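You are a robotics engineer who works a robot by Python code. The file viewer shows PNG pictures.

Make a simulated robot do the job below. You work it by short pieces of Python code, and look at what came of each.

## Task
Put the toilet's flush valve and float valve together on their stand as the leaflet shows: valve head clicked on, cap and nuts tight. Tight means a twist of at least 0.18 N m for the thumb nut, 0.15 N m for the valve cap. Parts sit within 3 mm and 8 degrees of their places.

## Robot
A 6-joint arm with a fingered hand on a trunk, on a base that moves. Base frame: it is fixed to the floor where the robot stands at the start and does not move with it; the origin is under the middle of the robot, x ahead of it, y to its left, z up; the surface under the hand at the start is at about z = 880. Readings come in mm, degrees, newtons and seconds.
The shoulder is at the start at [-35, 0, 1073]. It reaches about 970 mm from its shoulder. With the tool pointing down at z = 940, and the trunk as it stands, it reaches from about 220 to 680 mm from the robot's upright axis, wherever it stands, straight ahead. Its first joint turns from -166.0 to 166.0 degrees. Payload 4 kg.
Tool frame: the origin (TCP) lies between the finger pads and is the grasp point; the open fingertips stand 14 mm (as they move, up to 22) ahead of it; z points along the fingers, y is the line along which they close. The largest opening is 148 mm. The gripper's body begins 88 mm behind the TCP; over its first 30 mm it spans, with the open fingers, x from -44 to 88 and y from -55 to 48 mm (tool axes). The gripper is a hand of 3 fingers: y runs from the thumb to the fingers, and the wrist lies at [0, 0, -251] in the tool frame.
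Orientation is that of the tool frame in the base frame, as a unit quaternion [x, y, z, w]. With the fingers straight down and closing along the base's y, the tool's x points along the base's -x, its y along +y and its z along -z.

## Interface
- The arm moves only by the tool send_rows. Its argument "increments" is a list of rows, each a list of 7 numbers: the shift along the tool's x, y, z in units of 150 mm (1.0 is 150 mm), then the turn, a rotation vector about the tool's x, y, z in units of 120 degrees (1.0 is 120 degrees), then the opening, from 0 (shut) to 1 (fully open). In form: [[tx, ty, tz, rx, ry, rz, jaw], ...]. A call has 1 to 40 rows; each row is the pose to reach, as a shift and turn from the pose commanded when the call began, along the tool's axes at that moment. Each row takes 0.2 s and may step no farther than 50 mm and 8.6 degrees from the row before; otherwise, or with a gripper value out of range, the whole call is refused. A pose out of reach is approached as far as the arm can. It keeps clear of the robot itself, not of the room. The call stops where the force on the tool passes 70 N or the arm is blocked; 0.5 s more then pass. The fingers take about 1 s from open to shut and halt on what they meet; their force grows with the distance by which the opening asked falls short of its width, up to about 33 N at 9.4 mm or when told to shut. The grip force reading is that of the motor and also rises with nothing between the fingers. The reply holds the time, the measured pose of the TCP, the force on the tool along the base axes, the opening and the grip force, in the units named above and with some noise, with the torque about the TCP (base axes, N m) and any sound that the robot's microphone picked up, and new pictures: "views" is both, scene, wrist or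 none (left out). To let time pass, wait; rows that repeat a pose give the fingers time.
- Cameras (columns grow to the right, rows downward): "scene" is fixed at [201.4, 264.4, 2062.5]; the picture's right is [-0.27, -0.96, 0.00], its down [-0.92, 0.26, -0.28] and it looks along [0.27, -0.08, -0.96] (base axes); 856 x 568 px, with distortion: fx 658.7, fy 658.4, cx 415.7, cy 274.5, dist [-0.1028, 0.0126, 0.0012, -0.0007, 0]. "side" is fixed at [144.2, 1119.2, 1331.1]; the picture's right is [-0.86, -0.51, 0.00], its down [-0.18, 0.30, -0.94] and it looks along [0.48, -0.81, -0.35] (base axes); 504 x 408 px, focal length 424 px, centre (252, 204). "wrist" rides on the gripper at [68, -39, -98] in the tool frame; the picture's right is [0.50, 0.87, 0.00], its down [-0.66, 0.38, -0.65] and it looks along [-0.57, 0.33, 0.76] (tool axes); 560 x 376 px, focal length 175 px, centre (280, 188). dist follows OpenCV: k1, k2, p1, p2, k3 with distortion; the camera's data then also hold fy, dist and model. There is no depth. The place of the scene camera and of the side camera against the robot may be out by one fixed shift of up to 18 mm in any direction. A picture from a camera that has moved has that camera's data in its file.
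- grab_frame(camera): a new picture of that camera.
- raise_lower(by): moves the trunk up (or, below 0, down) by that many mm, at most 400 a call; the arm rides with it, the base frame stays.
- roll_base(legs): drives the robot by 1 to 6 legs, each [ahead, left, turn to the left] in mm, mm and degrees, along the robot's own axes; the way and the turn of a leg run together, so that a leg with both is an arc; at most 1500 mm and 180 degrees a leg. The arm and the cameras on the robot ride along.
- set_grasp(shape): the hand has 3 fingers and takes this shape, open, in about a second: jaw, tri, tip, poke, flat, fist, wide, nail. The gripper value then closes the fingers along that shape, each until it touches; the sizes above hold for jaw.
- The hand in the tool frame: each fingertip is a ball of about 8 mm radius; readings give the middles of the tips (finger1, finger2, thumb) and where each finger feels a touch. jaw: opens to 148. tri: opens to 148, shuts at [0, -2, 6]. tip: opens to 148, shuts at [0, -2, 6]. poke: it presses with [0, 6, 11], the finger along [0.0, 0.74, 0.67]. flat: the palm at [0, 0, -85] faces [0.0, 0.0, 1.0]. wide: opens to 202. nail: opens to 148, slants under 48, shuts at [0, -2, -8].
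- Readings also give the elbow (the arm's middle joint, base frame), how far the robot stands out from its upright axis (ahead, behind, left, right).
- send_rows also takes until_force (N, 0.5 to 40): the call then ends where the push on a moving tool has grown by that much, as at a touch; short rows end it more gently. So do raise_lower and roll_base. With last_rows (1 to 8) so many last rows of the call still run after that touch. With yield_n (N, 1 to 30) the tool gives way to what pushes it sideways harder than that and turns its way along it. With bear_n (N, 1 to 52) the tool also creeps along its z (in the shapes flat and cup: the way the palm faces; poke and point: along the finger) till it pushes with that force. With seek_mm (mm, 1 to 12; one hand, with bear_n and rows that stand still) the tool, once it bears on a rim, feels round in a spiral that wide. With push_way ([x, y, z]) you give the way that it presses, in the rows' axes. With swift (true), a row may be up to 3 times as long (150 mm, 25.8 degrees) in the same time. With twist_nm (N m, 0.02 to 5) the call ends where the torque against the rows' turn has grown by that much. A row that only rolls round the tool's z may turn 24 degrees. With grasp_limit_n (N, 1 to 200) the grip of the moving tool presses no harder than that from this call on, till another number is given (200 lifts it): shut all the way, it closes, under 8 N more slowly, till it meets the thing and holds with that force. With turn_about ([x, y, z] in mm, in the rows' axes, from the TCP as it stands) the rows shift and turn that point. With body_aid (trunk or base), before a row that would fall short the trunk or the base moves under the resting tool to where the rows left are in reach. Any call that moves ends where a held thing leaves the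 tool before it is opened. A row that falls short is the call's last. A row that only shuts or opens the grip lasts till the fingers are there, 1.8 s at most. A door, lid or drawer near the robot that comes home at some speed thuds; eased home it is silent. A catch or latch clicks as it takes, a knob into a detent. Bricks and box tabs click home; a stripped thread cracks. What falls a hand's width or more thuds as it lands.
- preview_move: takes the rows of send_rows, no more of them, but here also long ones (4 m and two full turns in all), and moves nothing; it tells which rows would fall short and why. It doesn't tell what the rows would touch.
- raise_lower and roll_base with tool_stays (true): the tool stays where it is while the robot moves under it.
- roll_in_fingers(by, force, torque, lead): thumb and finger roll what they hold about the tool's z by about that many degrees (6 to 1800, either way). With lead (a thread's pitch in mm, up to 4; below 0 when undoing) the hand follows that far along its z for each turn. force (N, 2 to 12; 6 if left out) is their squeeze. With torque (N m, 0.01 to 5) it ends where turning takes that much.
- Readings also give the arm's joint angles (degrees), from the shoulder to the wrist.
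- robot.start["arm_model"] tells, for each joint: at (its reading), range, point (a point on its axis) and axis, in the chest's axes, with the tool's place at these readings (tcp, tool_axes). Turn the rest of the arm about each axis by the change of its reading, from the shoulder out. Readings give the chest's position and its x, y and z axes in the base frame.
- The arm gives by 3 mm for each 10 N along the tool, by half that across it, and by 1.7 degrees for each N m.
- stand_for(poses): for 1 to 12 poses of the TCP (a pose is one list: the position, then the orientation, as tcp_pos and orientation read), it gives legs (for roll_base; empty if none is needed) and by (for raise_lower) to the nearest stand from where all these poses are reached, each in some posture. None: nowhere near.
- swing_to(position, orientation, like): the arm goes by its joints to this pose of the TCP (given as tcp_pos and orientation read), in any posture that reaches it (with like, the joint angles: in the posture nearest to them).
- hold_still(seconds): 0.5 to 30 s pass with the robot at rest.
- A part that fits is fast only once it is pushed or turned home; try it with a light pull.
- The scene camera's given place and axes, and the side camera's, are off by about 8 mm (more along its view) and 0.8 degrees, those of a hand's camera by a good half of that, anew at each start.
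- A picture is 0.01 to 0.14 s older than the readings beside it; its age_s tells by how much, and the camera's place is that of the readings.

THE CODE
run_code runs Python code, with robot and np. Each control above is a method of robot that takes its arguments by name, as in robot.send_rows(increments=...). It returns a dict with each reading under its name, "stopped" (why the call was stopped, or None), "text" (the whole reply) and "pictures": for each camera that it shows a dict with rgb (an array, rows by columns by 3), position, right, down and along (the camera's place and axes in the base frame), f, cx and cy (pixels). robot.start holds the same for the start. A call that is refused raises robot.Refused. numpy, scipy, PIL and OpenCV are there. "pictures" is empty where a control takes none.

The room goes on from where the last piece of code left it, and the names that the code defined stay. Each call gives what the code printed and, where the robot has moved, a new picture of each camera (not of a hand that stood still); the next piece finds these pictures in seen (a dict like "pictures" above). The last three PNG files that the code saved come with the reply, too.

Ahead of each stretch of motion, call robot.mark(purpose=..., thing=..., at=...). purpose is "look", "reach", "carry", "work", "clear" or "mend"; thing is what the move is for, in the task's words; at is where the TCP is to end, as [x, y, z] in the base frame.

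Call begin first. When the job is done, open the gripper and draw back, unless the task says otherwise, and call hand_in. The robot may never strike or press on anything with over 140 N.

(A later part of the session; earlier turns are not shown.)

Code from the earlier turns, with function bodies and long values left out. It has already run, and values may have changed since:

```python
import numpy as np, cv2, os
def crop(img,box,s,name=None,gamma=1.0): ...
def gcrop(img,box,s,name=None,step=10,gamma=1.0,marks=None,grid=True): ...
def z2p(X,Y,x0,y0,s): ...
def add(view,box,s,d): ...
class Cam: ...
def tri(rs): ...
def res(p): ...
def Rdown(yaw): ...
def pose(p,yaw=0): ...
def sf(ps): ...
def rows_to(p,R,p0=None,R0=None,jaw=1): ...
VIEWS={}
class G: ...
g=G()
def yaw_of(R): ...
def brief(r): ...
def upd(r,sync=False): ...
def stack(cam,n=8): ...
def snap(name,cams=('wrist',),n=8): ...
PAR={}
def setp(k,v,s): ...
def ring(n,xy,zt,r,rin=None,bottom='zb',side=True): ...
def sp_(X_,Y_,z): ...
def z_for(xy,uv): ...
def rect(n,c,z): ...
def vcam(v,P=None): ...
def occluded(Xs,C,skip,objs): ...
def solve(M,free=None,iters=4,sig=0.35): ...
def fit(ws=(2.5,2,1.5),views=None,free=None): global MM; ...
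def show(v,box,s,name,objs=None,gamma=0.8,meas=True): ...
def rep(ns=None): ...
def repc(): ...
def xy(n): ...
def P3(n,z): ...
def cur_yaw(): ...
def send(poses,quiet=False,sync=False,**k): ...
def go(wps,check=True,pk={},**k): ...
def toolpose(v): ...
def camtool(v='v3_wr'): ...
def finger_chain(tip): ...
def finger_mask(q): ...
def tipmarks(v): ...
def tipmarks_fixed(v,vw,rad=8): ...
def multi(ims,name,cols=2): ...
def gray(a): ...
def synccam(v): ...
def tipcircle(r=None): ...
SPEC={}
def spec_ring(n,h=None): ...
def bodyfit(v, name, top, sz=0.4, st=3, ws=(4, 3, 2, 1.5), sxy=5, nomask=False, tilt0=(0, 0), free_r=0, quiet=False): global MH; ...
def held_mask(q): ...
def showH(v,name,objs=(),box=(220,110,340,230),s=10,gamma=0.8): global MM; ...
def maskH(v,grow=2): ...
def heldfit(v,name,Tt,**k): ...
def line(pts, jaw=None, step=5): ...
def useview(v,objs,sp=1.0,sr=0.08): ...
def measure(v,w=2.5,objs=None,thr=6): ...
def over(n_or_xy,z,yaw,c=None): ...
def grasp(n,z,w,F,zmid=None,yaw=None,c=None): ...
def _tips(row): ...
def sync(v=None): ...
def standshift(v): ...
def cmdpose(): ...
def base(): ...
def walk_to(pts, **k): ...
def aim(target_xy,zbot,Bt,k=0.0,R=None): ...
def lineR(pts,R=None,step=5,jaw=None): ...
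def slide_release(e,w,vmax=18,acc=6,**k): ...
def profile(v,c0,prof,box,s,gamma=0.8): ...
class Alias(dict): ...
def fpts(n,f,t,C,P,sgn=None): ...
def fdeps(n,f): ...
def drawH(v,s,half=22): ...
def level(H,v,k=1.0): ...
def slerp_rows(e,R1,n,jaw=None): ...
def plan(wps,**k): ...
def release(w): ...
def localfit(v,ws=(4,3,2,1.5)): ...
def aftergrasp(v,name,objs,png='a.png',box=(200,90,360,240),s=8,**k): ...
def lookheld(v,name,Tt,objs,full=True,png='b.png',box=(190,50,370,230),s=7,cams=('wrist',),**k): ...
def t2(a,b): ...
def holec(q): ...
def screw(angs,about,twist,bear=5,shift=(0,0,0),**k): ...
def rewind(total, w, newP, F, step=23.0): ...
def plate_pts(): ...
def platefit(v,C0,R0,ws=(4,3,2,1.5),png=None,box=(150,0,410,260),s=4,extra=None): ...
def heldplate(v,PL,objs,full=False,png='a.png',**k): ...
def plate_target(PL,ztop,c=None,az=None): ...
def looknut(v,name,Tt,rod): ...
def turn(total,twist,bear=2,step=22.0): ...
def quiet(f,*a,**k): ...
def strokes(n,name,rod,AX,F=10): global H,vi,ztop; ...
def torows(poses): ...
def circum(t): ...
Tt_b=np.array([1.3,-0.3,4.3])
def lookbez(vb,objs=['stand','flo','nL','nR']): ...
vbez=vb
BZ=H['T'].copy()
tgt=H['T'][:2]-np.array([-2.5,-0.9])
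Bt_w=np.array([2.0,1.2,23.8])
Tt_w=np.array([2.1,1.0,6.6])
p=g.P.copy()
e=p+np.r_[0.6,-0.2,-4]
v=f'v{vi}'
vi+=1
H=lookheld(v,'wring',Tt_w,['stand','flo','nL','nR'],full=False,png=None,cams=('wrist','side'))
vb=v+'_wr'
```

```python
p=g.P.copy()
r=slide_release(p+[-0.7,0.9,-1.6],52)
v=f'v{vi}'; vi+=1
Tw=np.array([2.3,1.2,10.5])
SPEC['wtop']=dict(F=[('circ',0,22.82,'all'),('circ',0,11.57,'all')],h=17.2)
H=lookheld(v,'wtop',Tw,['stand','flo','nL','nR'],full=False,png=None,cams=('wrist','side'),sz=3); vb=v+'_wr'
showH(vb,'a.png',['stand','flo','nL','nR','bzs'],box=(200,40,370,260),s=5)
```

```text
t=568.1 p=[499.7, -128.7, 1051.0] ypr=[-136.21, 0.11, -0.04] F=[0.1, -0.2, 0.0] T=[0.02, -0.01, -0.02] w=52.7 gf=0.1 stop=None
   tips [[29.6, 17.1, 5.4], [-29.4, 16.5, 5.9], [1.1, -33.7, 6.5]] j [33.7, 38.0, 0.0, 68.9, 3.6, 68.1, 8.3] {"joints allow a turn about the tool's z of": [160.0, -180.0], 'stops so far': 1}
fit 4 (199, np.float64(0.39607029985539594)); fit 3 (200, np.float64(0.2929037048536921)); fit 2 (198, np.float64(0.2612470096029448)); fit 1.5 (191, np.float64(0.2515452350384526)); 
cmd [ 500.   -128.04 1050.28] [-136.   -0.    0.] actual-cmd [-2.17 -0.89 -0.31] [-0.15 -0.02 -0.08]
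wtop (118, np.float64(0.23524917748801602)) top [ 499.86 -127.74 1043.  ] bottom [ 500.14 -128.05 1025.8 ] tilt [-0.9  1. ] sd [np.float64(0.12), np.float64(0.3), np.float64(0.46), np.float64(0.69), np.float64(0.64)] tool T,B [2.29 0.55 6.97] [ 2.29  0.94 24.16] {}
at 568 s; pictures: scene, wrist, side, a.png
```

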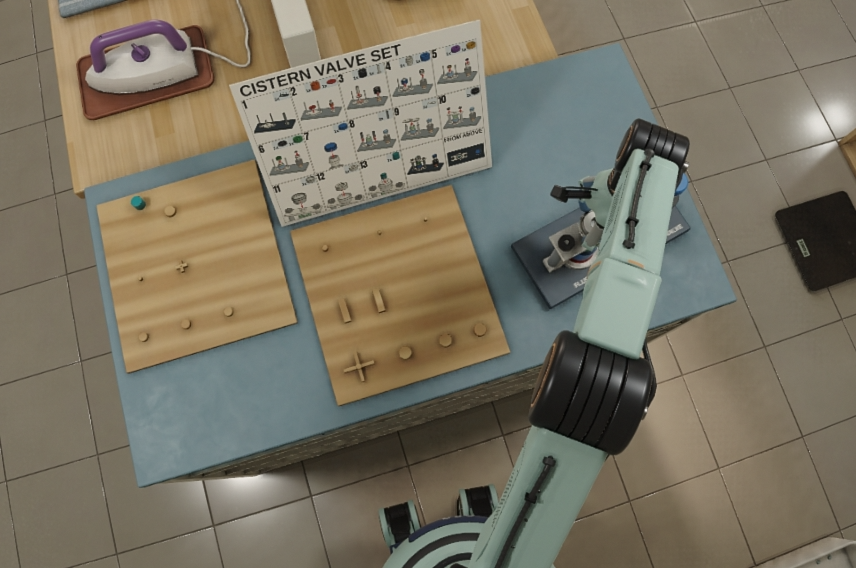

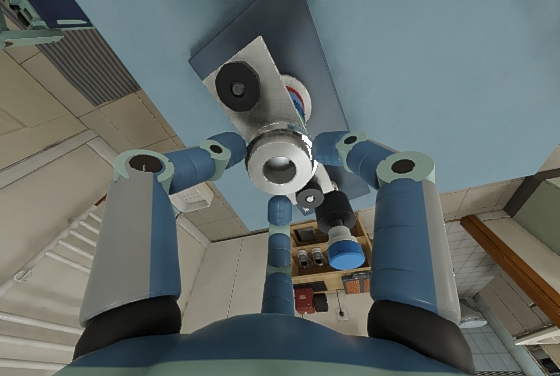

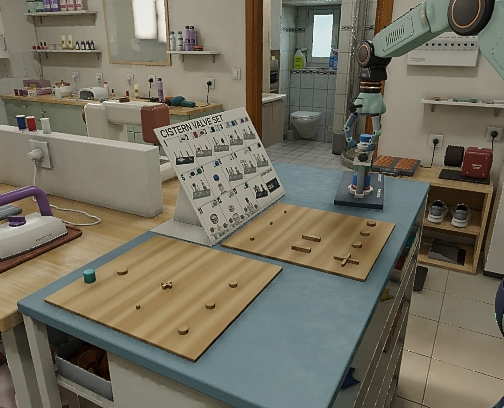

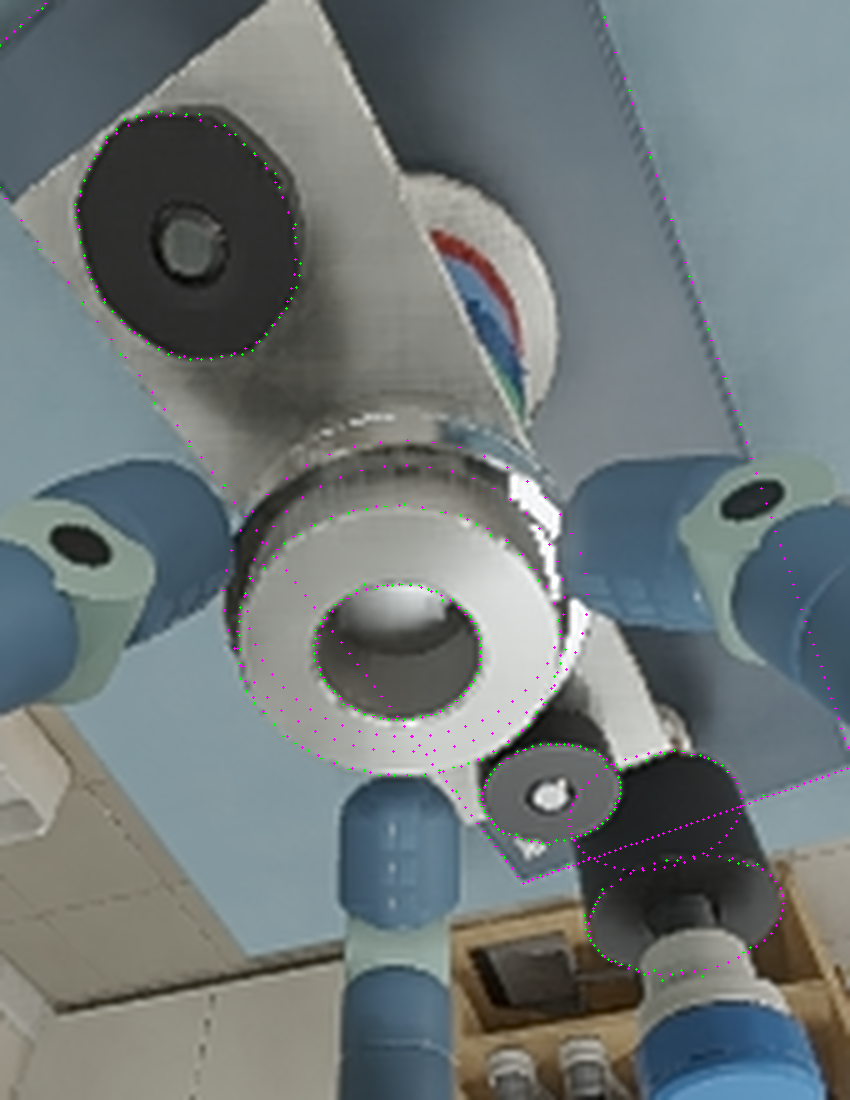

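```python
WT=H['T'].copy(); vw=vb
ims=[]
for vn,Tt in [('v116_wr',Tt_b),('v117_wr',Tt_b),(vbez,None)]:
    p,R=toolpose(vn); T=p+R.apply(Tt) if Tt is not None else BZ
    c=vcam(vn); th=np.linspace(0,6.28,36)
    mk=[c.proj(np.c_[T[0]+r*np.cos(th),T[1]+r*np.sin(th),np.full(36,T[2]-d)]) for r,d in [(23.8,0),(23.8,6),(23.8,12)]]
    ims.append(gcrop(VIEWS[vn]['rgb'],(232,150,328,210),8,None,gamma=0.7,marks=mk,grid=False))
    ims.append(gcrop(VIEWS[vn]['rgb'],(232,150,328,210),8,None,gamma=0.7,grid=False))
multi(ims,'a.png')
gcrop(VIEWS[vw]['rgb'],(240,115,320,200),12,'b.png',gamma=0.7,grid=False)
sc=[k for k in VIEWS if k.endswith('_sc')][-1]; print(sc)
c=vcam(sc); th=np.linspace(0,6.28,24)
mk=[c.proj(np.c_[BZ[0]+r*np.cos(th),BZ[1]+r*np.sin(th),np.full(24,BZ[2]-d)]) for r,d in [(27.4,0),(23.8,0),(23.8,6),(23.8,12)]]
multi([gcrop(VIEWS[sc]['rgb'],(572,203,620,251),16,None,marks=mk,grid=False),gcrop(VIEWS[sc]['rgb'],(572,203,620,251),16,None,grid=False)],'c.png')
```

```text
v122_sc
at 568 s; pictures: a.png, b.png, c.png
```

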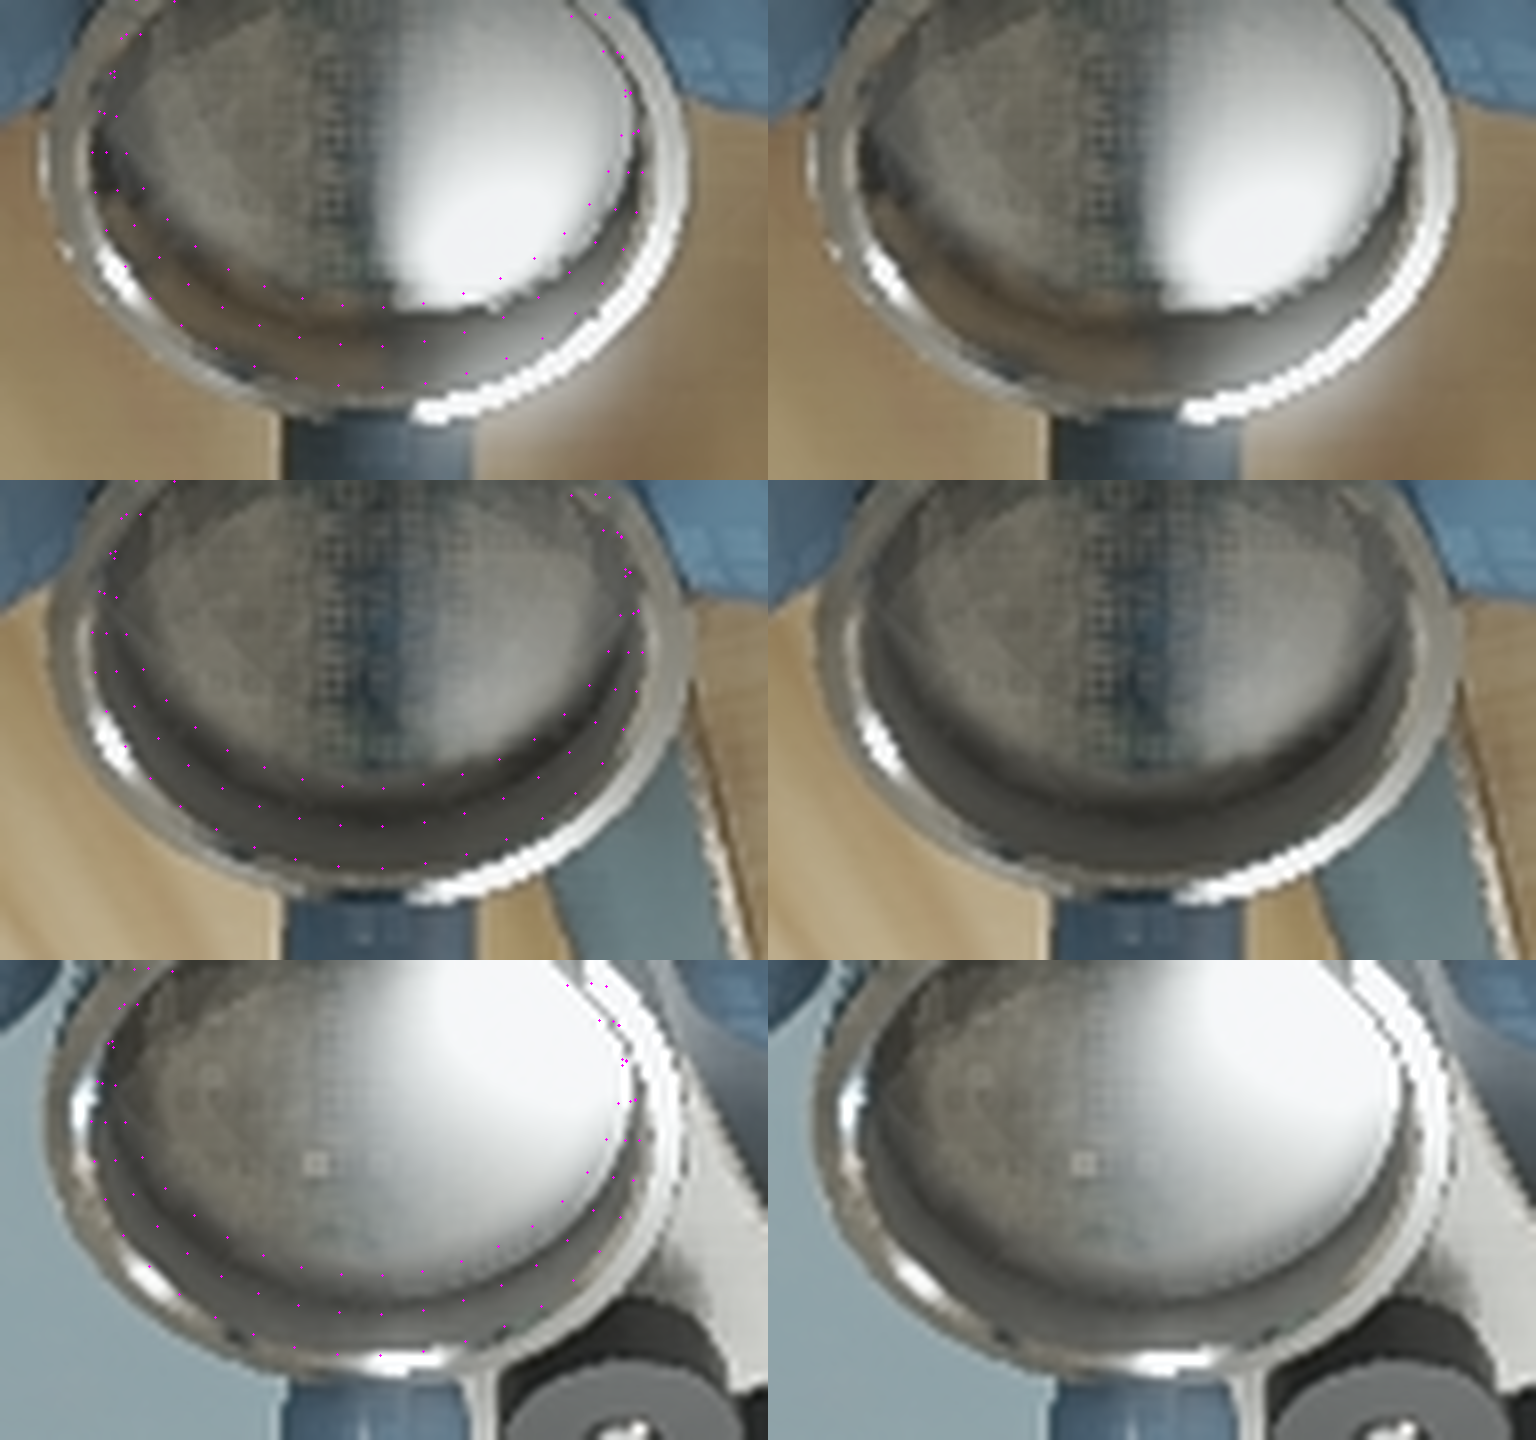

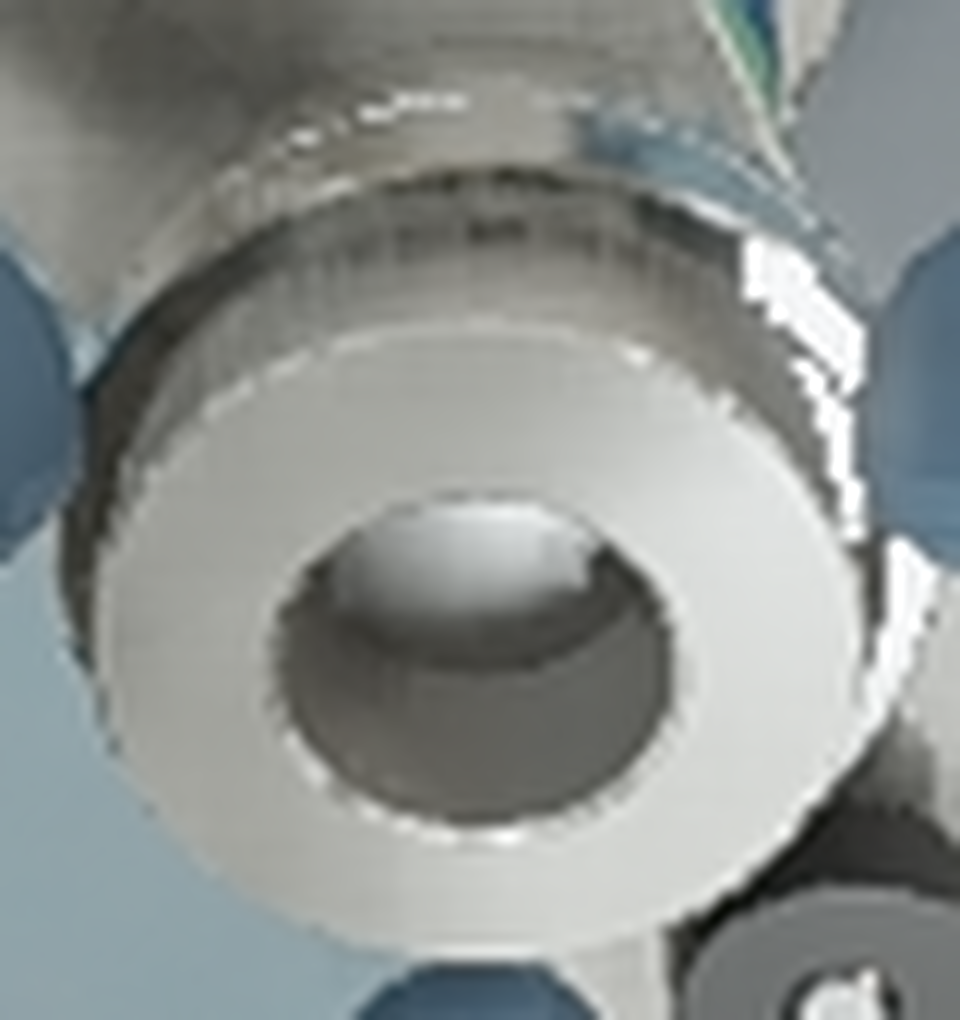

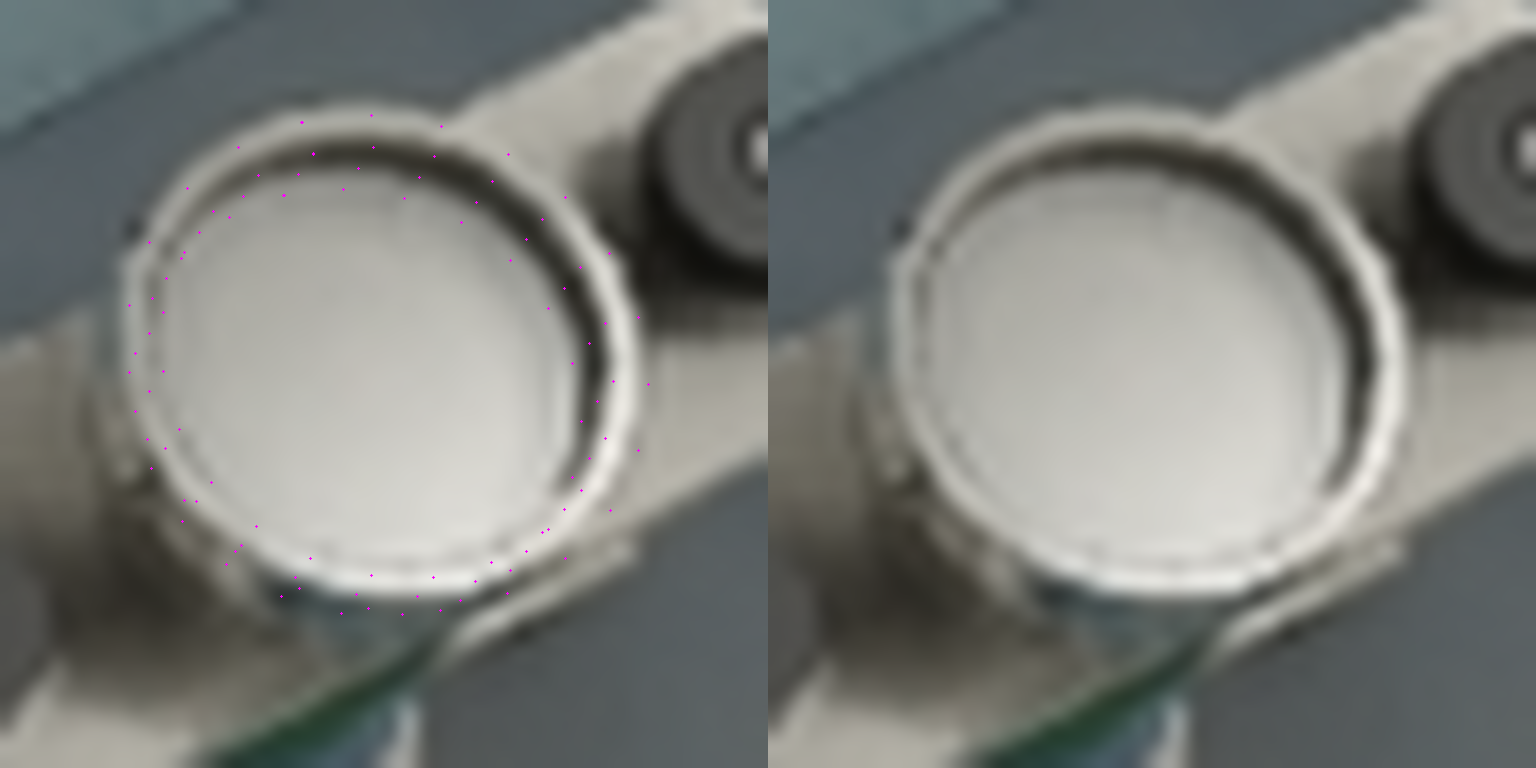

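```python
p=g.P.copy()
robot.mark(purpose='clear',thing='white ring',at=[float(p[0]),float(p[1]),1092])
r=go([(np.r_[p[:2],1072],-136,52,5),(np.r_[p[:2],1092],-136,40)],pk=dict(acc=8))
v=f'v{vi}'; vi+=1; snap(v); vb=v+'_wr'; vw2=vb
useview(vb,['stand','flo','nL','nR'])
H=bodyfit(vb,'wtop',WT,sz=3,quiet=True,nomask=True); maskH(vb,8); localfit(vb); sync(vb)
H=bodyfit(vb,'wtop',WT,sz=3,nomask=True); showH(vb,'a.png',['stand','flo','nL','nR','bzs'],box=(220,60,350,230),s=6)
robot.mark(purpose='reach',thing='teal button',at=[804,647,912])
r=walk_to([(12,950),(75,1025),(315,1028)])
```

```text
t=569.6 p=[499.3, -127.8, 1093.7] ypr=[-136.21, -0.04, -0.11] F=[-0.3, 0.0, -0.4] T=[0.01, 0.01, -0.01] w=38.6 gf=0.1 stop=None
   tips [[22.4, 12.2, 5.9], [-23.0, 12.4, 6.2], [-0.2, -27.2, 6.4]] j [34.1, 36.0, 0.0, 65.3, 3.5, 73.6, 8.3] {"joints allow a turn about the tool's z of": [160.0, -180.0], 'stops so far': 1}
fit 4 (164, np.float64(0.5536978122485241)); fit 3 (163, np.float64(0.4559080859223967)); fit 2 (156, np.float64(0.358149040173376)); fit 1.5 (143, np.float64(0.2826856728829882)); 
cmd [ 500.13 -128.06 1092.16] [-1.36e+02  0.00e+00  1.00e-02] actual-cmd [-3.91 -1.33  0.68] [-0.09 -0.03 -0.05]
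wtop (107, np.float64(0.1683420605706555)) top [ 500.04 -127.61 1043.9 ] bottom [ 500.6  -127.41 1026.71] tilt [-1.9 -0.7] sd [np.float64(0.15), np.float64(0.34), np.float64(0.79), np.float64(1.0), np.float64(0.92)] tool T,B [ 3.99  1.32 48.94] [ 4.53  1.55 66.13] {}
t=578.9 p=[801.5, 653.3, 1093.7] ypr=[-136.46, 0.11, -0.04] F=[0.7, -0.1, -0.3] T=[-0.01, 0.01, 0.01] w=40.2 gf=0.1 stop=None
   tips [[24.1, 14.2, 6.1], [-24.0, 13.9, 5.8], [-0.2, -27.2, 6.4]] j [34.0, 36.0, 0.0, 65.3, 3.5, 73.6, 8.3] {'stops so far': 1}
base [ 318.8 1014.2   -3.3] [-295.0, 21.0]
at 579 s; pictures: scene, wrist, side, a.png
```

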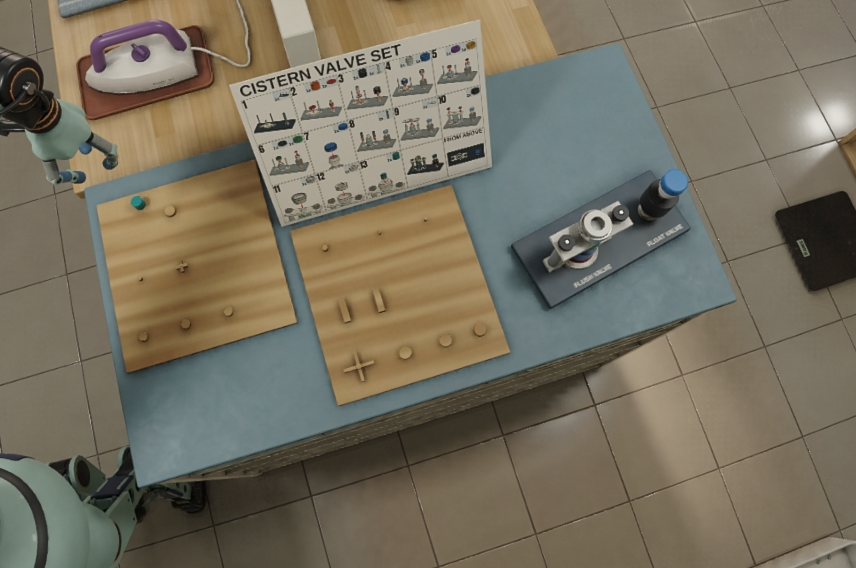

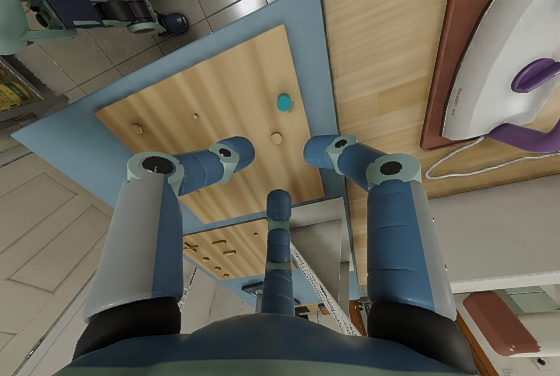

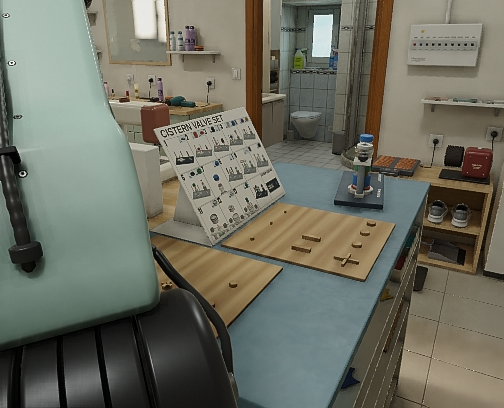

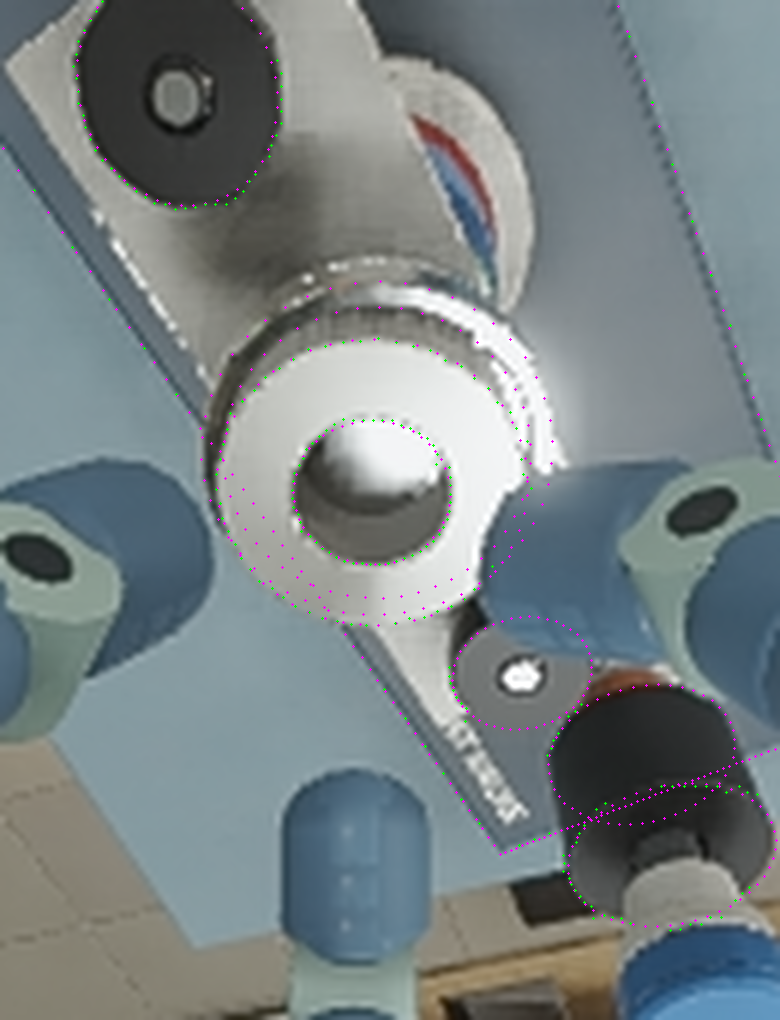

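```python
e=over('teal',946,-136,(1.0,0.8))+[2.2,0.3,0]
r=go([(e,-136,34)],pk=dict(acc=9))
v=f'v{vi}'; vi+=1; snap(v,('wrist','scene')); vb=v+'_wr'
useview(vb,['LB','teal']); localfit(vb); sync(vb)
spec_ring('teal'); print(SPEC['teal'])
H=bodyfit(vb,'teal',P3('teal',PAR['teal.z']),st=0.3,nomask=True)
showH(vb,'a.png',box=(250,115,310,175),s=14)
gcrop(VIEWS[vb]['rgb'],(250,115,310,175),14,'b.png',grid=False,gamma=0.7)
gcrop(VIEWS[v+'_sc']['rgb'],(530,170,700,290),6,'c.png',grid=False)
```

```text
t=580.9 p=[807.4, 648.7, 945.9] ypr=[-135.95, 0.15, 0.06] F=[0.0, 0.4, 0.1] T=[0.0, 0.03, 0.02] w=36.0 gf=0.1 stop=None
   tips [[20.8, 12.2, 5.4], [-22.0, 13.0, 4.8], [0.1, -25.2, 5.7]] j [33.2, 45.8, 0.0, 72.2, 3.9, 57.0, 7.5] {"joints allow a turn about the tool's z of": [160.0, -180.0], 'stops so far': 1}
fit 4 (123, np.float64(0.25271708321354897)); fit 3 (114, np.float64(0.27099827295173573)); fit 2 (114, np.float64(0.26477447590832703)); fit 1.5 (114, np.float64(0.24664356427907178)); 
cmd [805.13 648.13 946.16] [-135.99    0.      0.  ] actual-cmd [-0.6  -0.81 -0.24] [ 0.12  0.2  -0.13]
{'F': [('circ', 0, np.float64(10.592775305370516), 'all'), ('circ', np.float64(20.475923512075497), np.float64(10.592775305370516), 'near'), ('sil', np.float64(20.475923512075497), 0, np.float64(10.592775305370516))], 'h': np.float64(20.475923512075497)}
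teal (77, np.float64(0.18218962685795687)) top [804.27 647.65 906.15] bottom [804.24 647.59 885.67] tilt [0.1 0.2] sd [np.float64(0.11), np.float64(0.19), np.float64(0.35), np.float64(0.27), np.float64(0.27)] tool T,B [ 0.21 -0.37 39.77] [ 0.23 -0.34 60.24] {}
at 581 s; pictures: scene, wrist, side, a.png, b.png, c.png
```

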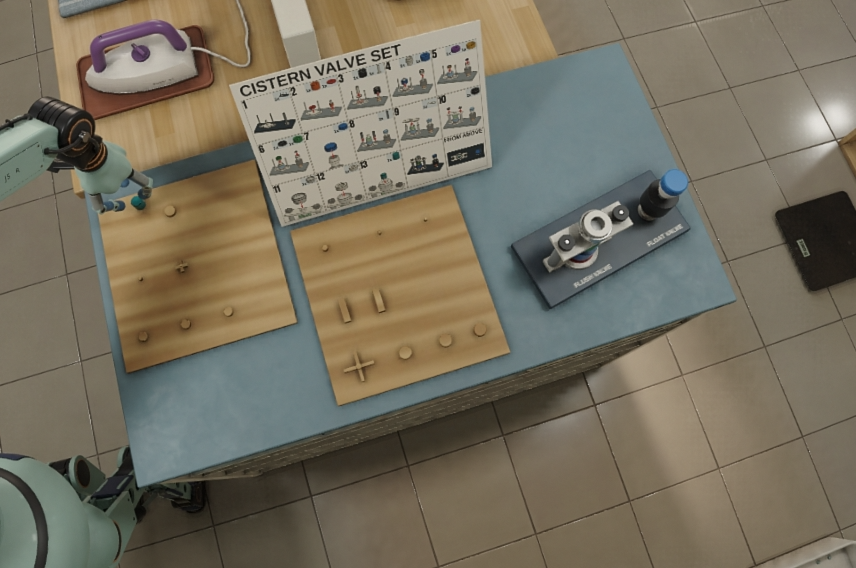

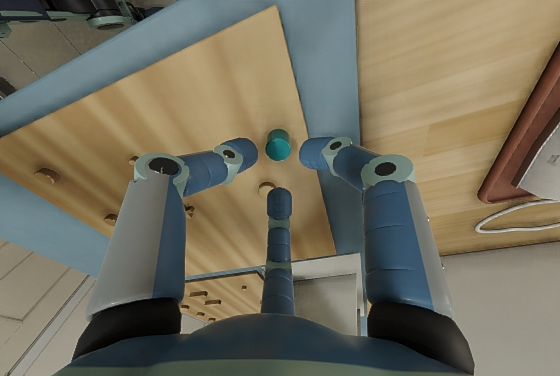

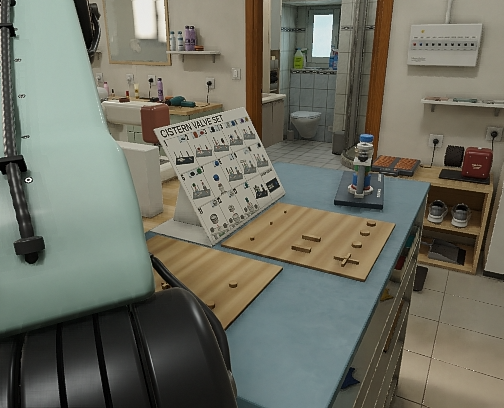

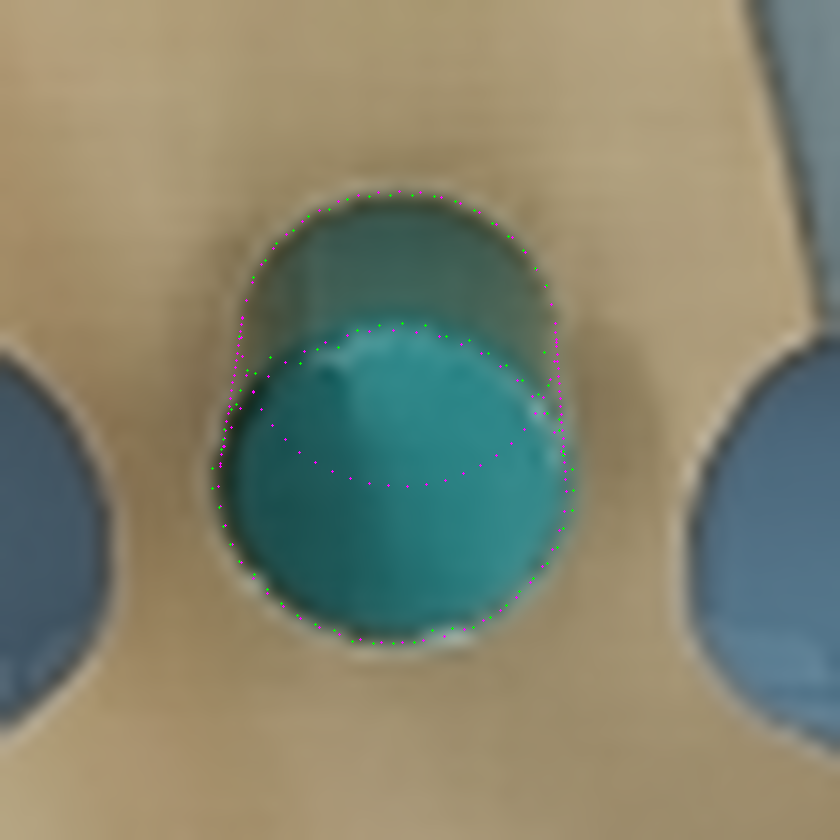

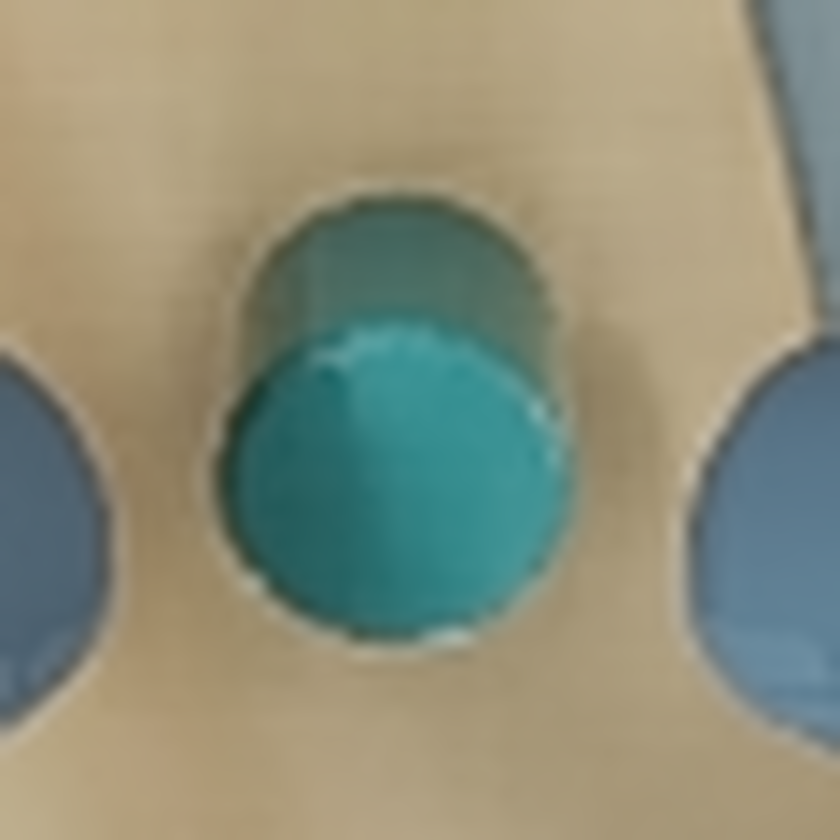

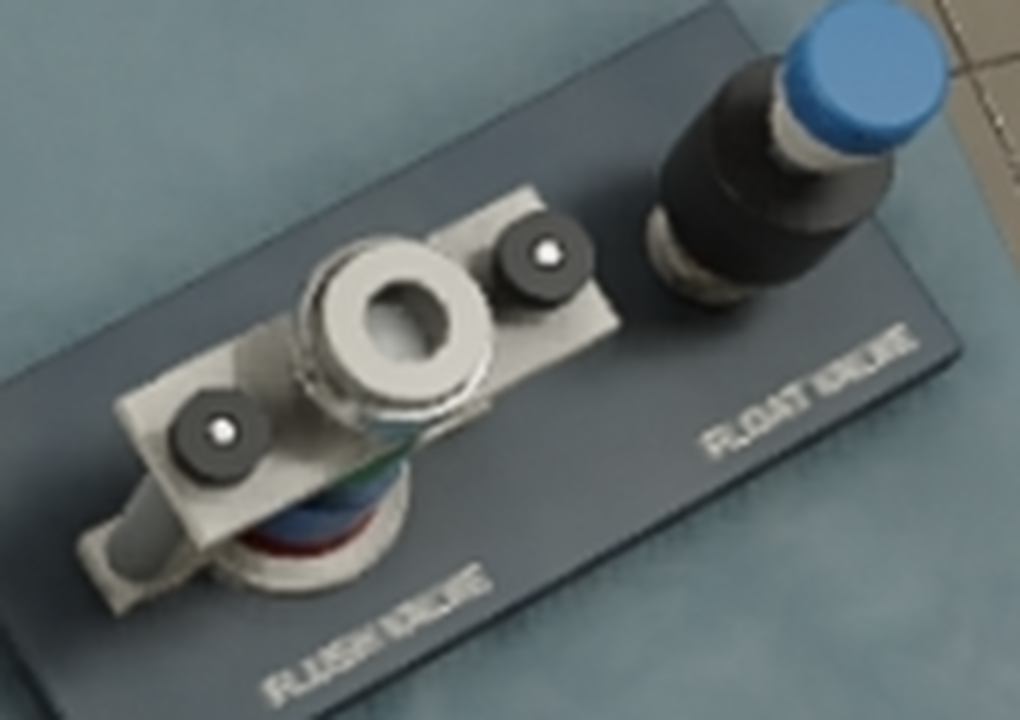

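```python
tgt=H['T'][:2]-np.array([-1.2,-0.8])
r=grasp(tgt,911.8,32,7,c=(0.4,0.8),yaw=-136)
v=f'v{vi}'; vi+=1
H=aftergrasp(v,'teal',['LB'],box=(240,120,320,200),s=11)
Tt_t,Bt_t=H['Tt'].copy(),H['Bt'].copy()
```

```text
t=583.4 p=[804.1, 649.0, 911.9] ypr=[-135.95, 0.15, 0.06] F=[1.0, -0.4, 0.8] T=[-0.02, 0.01, -0.03] w=20.1 gf=6.9 stop=None
   tips [[14.3, 8.3, 4.7], [-14.4, 7.6, 5.1], [0.2, -17.1, 4.6]] j [33.2, 48.4, 0.0, 73.4, 4.1, 53.3, 7.2] {'touch': [[9.8, 5.3, 5.5], [-10.2, 6.4, 4.6], [-0.3, -10.6, 4.8]], "joints allow a turn about the tool's z of": [160.0, -180.0], 'stops so far': 1}
fit 3 (35, np.float64(0.2288718341442229)); fit 2 (32, np.float64(0.22008751961249284)); fit 1.5 (28, np.float64(0.1527122480580997)); 
teal (56, np.float64(0.2504370554343851)) top [801.73 649.05 906.21] bottom [801.65 649.48 885.74] tilt [ 0.2 -1.2] sd [np.float64(0.25), np.float64(0.27), np.float64(0.34), np.float64(1.12), np.float64(0.69)] tool T,B [0.21 0.74 5.75] [ 0.46  0.47 26.22] {}
cmd [804.62 648.78 911.61] [-1.3601e+02  1.0000e-02 -0.0000e+00] actual-cmd [-3.53  0.64  0.36] [0.03 0.18 0.16]
[[13.9, 7.9, 4.9], [-15.3, 7.9, 5.0], [-0.1, -17.2, 4.8]]
at 583 s; pictures: scene, wrist, side, a.png
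```

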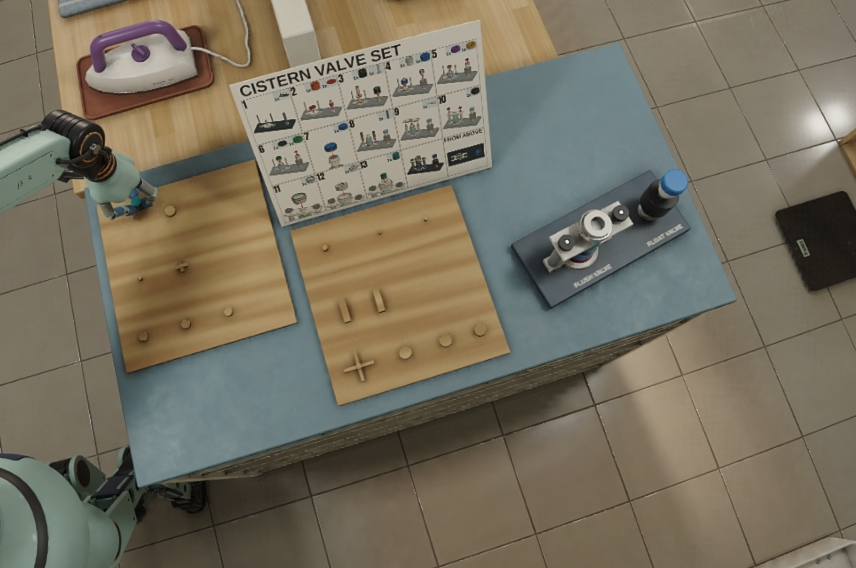

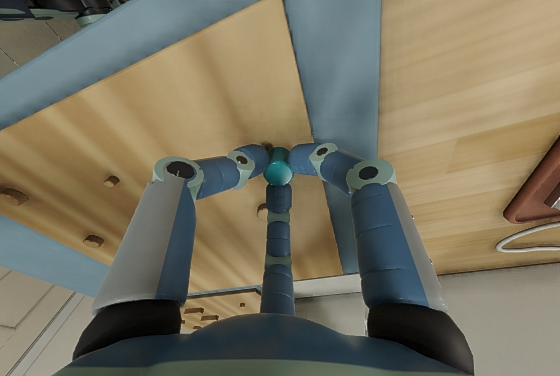

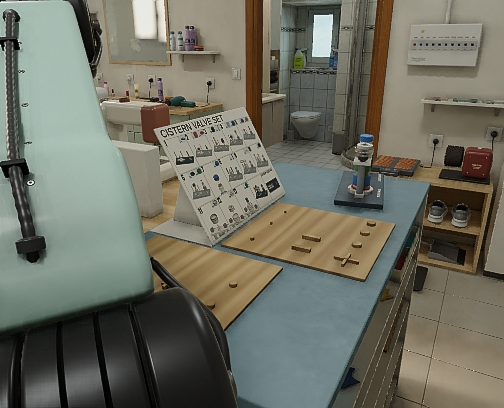

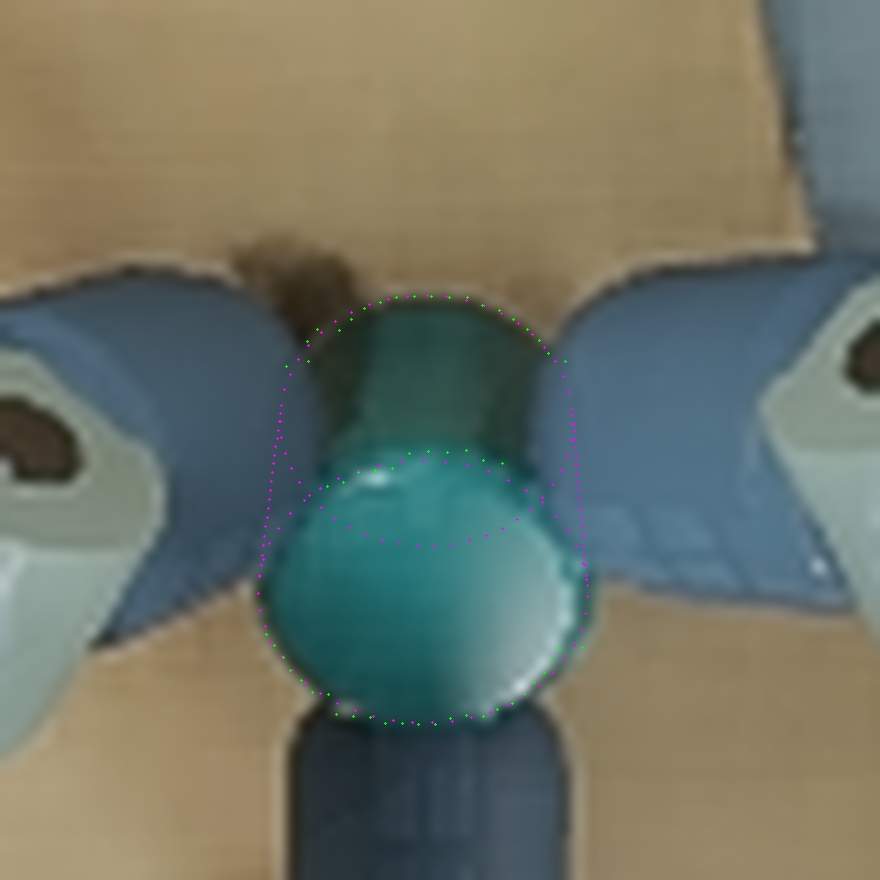

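```python
robot.mark(purpose='carry',thing='teal button',at=[501,-128,1060])
p=g.P.copy()
r=go([(np.r_[p[:2],1100],-136,0)],pk=dict(acc=7))
v=f'v{vi}'; vi+=1; snap(v); vb=v+'_wr'
H=heldfit(vb,'teal',Tt_t); showH(vb,'a.png',box=(240,120,320,200),s=9)
if np.linalg.norm(H['Tt']-Tt_t)<1.2 and np.abs(H['tilt']).max()<5 and r['width']>18.5:
    r=walk_to([(70,1035),(8,950),(36,222)])
    v=f'v{vi}'; vi+=1; snap(v); vb=v+'_wr'
    H=heldfit(vb,'teal',Tt_t); showH(vb,'a.png',box=(210,60,350,220),s=6)
```

```text
t=586.0 p=[804.1, 649.6, 1101.3] ypr=[-135.95, 0.15, 0.06] F=[-0.6, 1.0, 0.6] T=[-0.02, 0.01, -0.04] w=20.1 gf=7.0 stop=None
   tips [[14.3, 8.3, 4.7], [-14.4, 7.6, 5.1], [-0.4, -16.6, 4.2]] j [34.2, 36.8, 0.0, 62.7, 3.5, 75.6, 7.8] {'touch': [[9.3, 5.6, 4.8], [-9.8, 5.8, 5.3], [0.6, -11.0, 4.5]], "joints allow a turn about the tool's z of": [160.0, -180.0], 'stops so far': 1}
teal (54, np.float64(0.10560102577624694)) top [ 803.38  647.62 1094.68] bottom [ 803.62  648.23 1074.21] tilt [-0.7 -1.7] sd [np.float64(0.23), np.float64(0.24), np.float64(0.31), np.float64(0.97), np.float64(0.51)] tool T,B [-0.04  0.89  5.77] [ 0.58  0.65 26.24] {}
t=594.9 p=[519.4, -130.1, 1100.5] ypr=[-136.21, 0.0, -0.0] F=[-0.3, -0.7, 0.0] T=[0.0, -0.02, -0.01] w=19.5 gf=6.9 stop=None
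   tips [[14.5, 8.1, 6.5], [-14.4, 7.6, 5.1], [-0.8, -17.4, 6.3]] j [34.1, 36.8, 0.0, 62.7, 3.5, 75.6, 7.8] {'touch': [[9.4, 5.4, 5.9], [-9.9, 5.9, 4.9], [-0.8, -10.7, 6.0]], 'stops so far': 1}
base [ 33.5 235.3  -3.6] [-295.0, 21.0]
teal (54, np.float64(0.227940405674447)) top [ 517.48 -130.27 1094.74] bottom [ 518.14 -130.4  1074.28] tilt [-1.8  0.4] sd [np.float64(0.23), np.float64(0.25), np.float64(0.33), np.float64(1.03), np.float64(0.59)] tool T,B [0.42 0.55 5.67] [ 0.83  1.12 26.13] {}
at 595 s; pictures: scene, wrist, side, a.png
```

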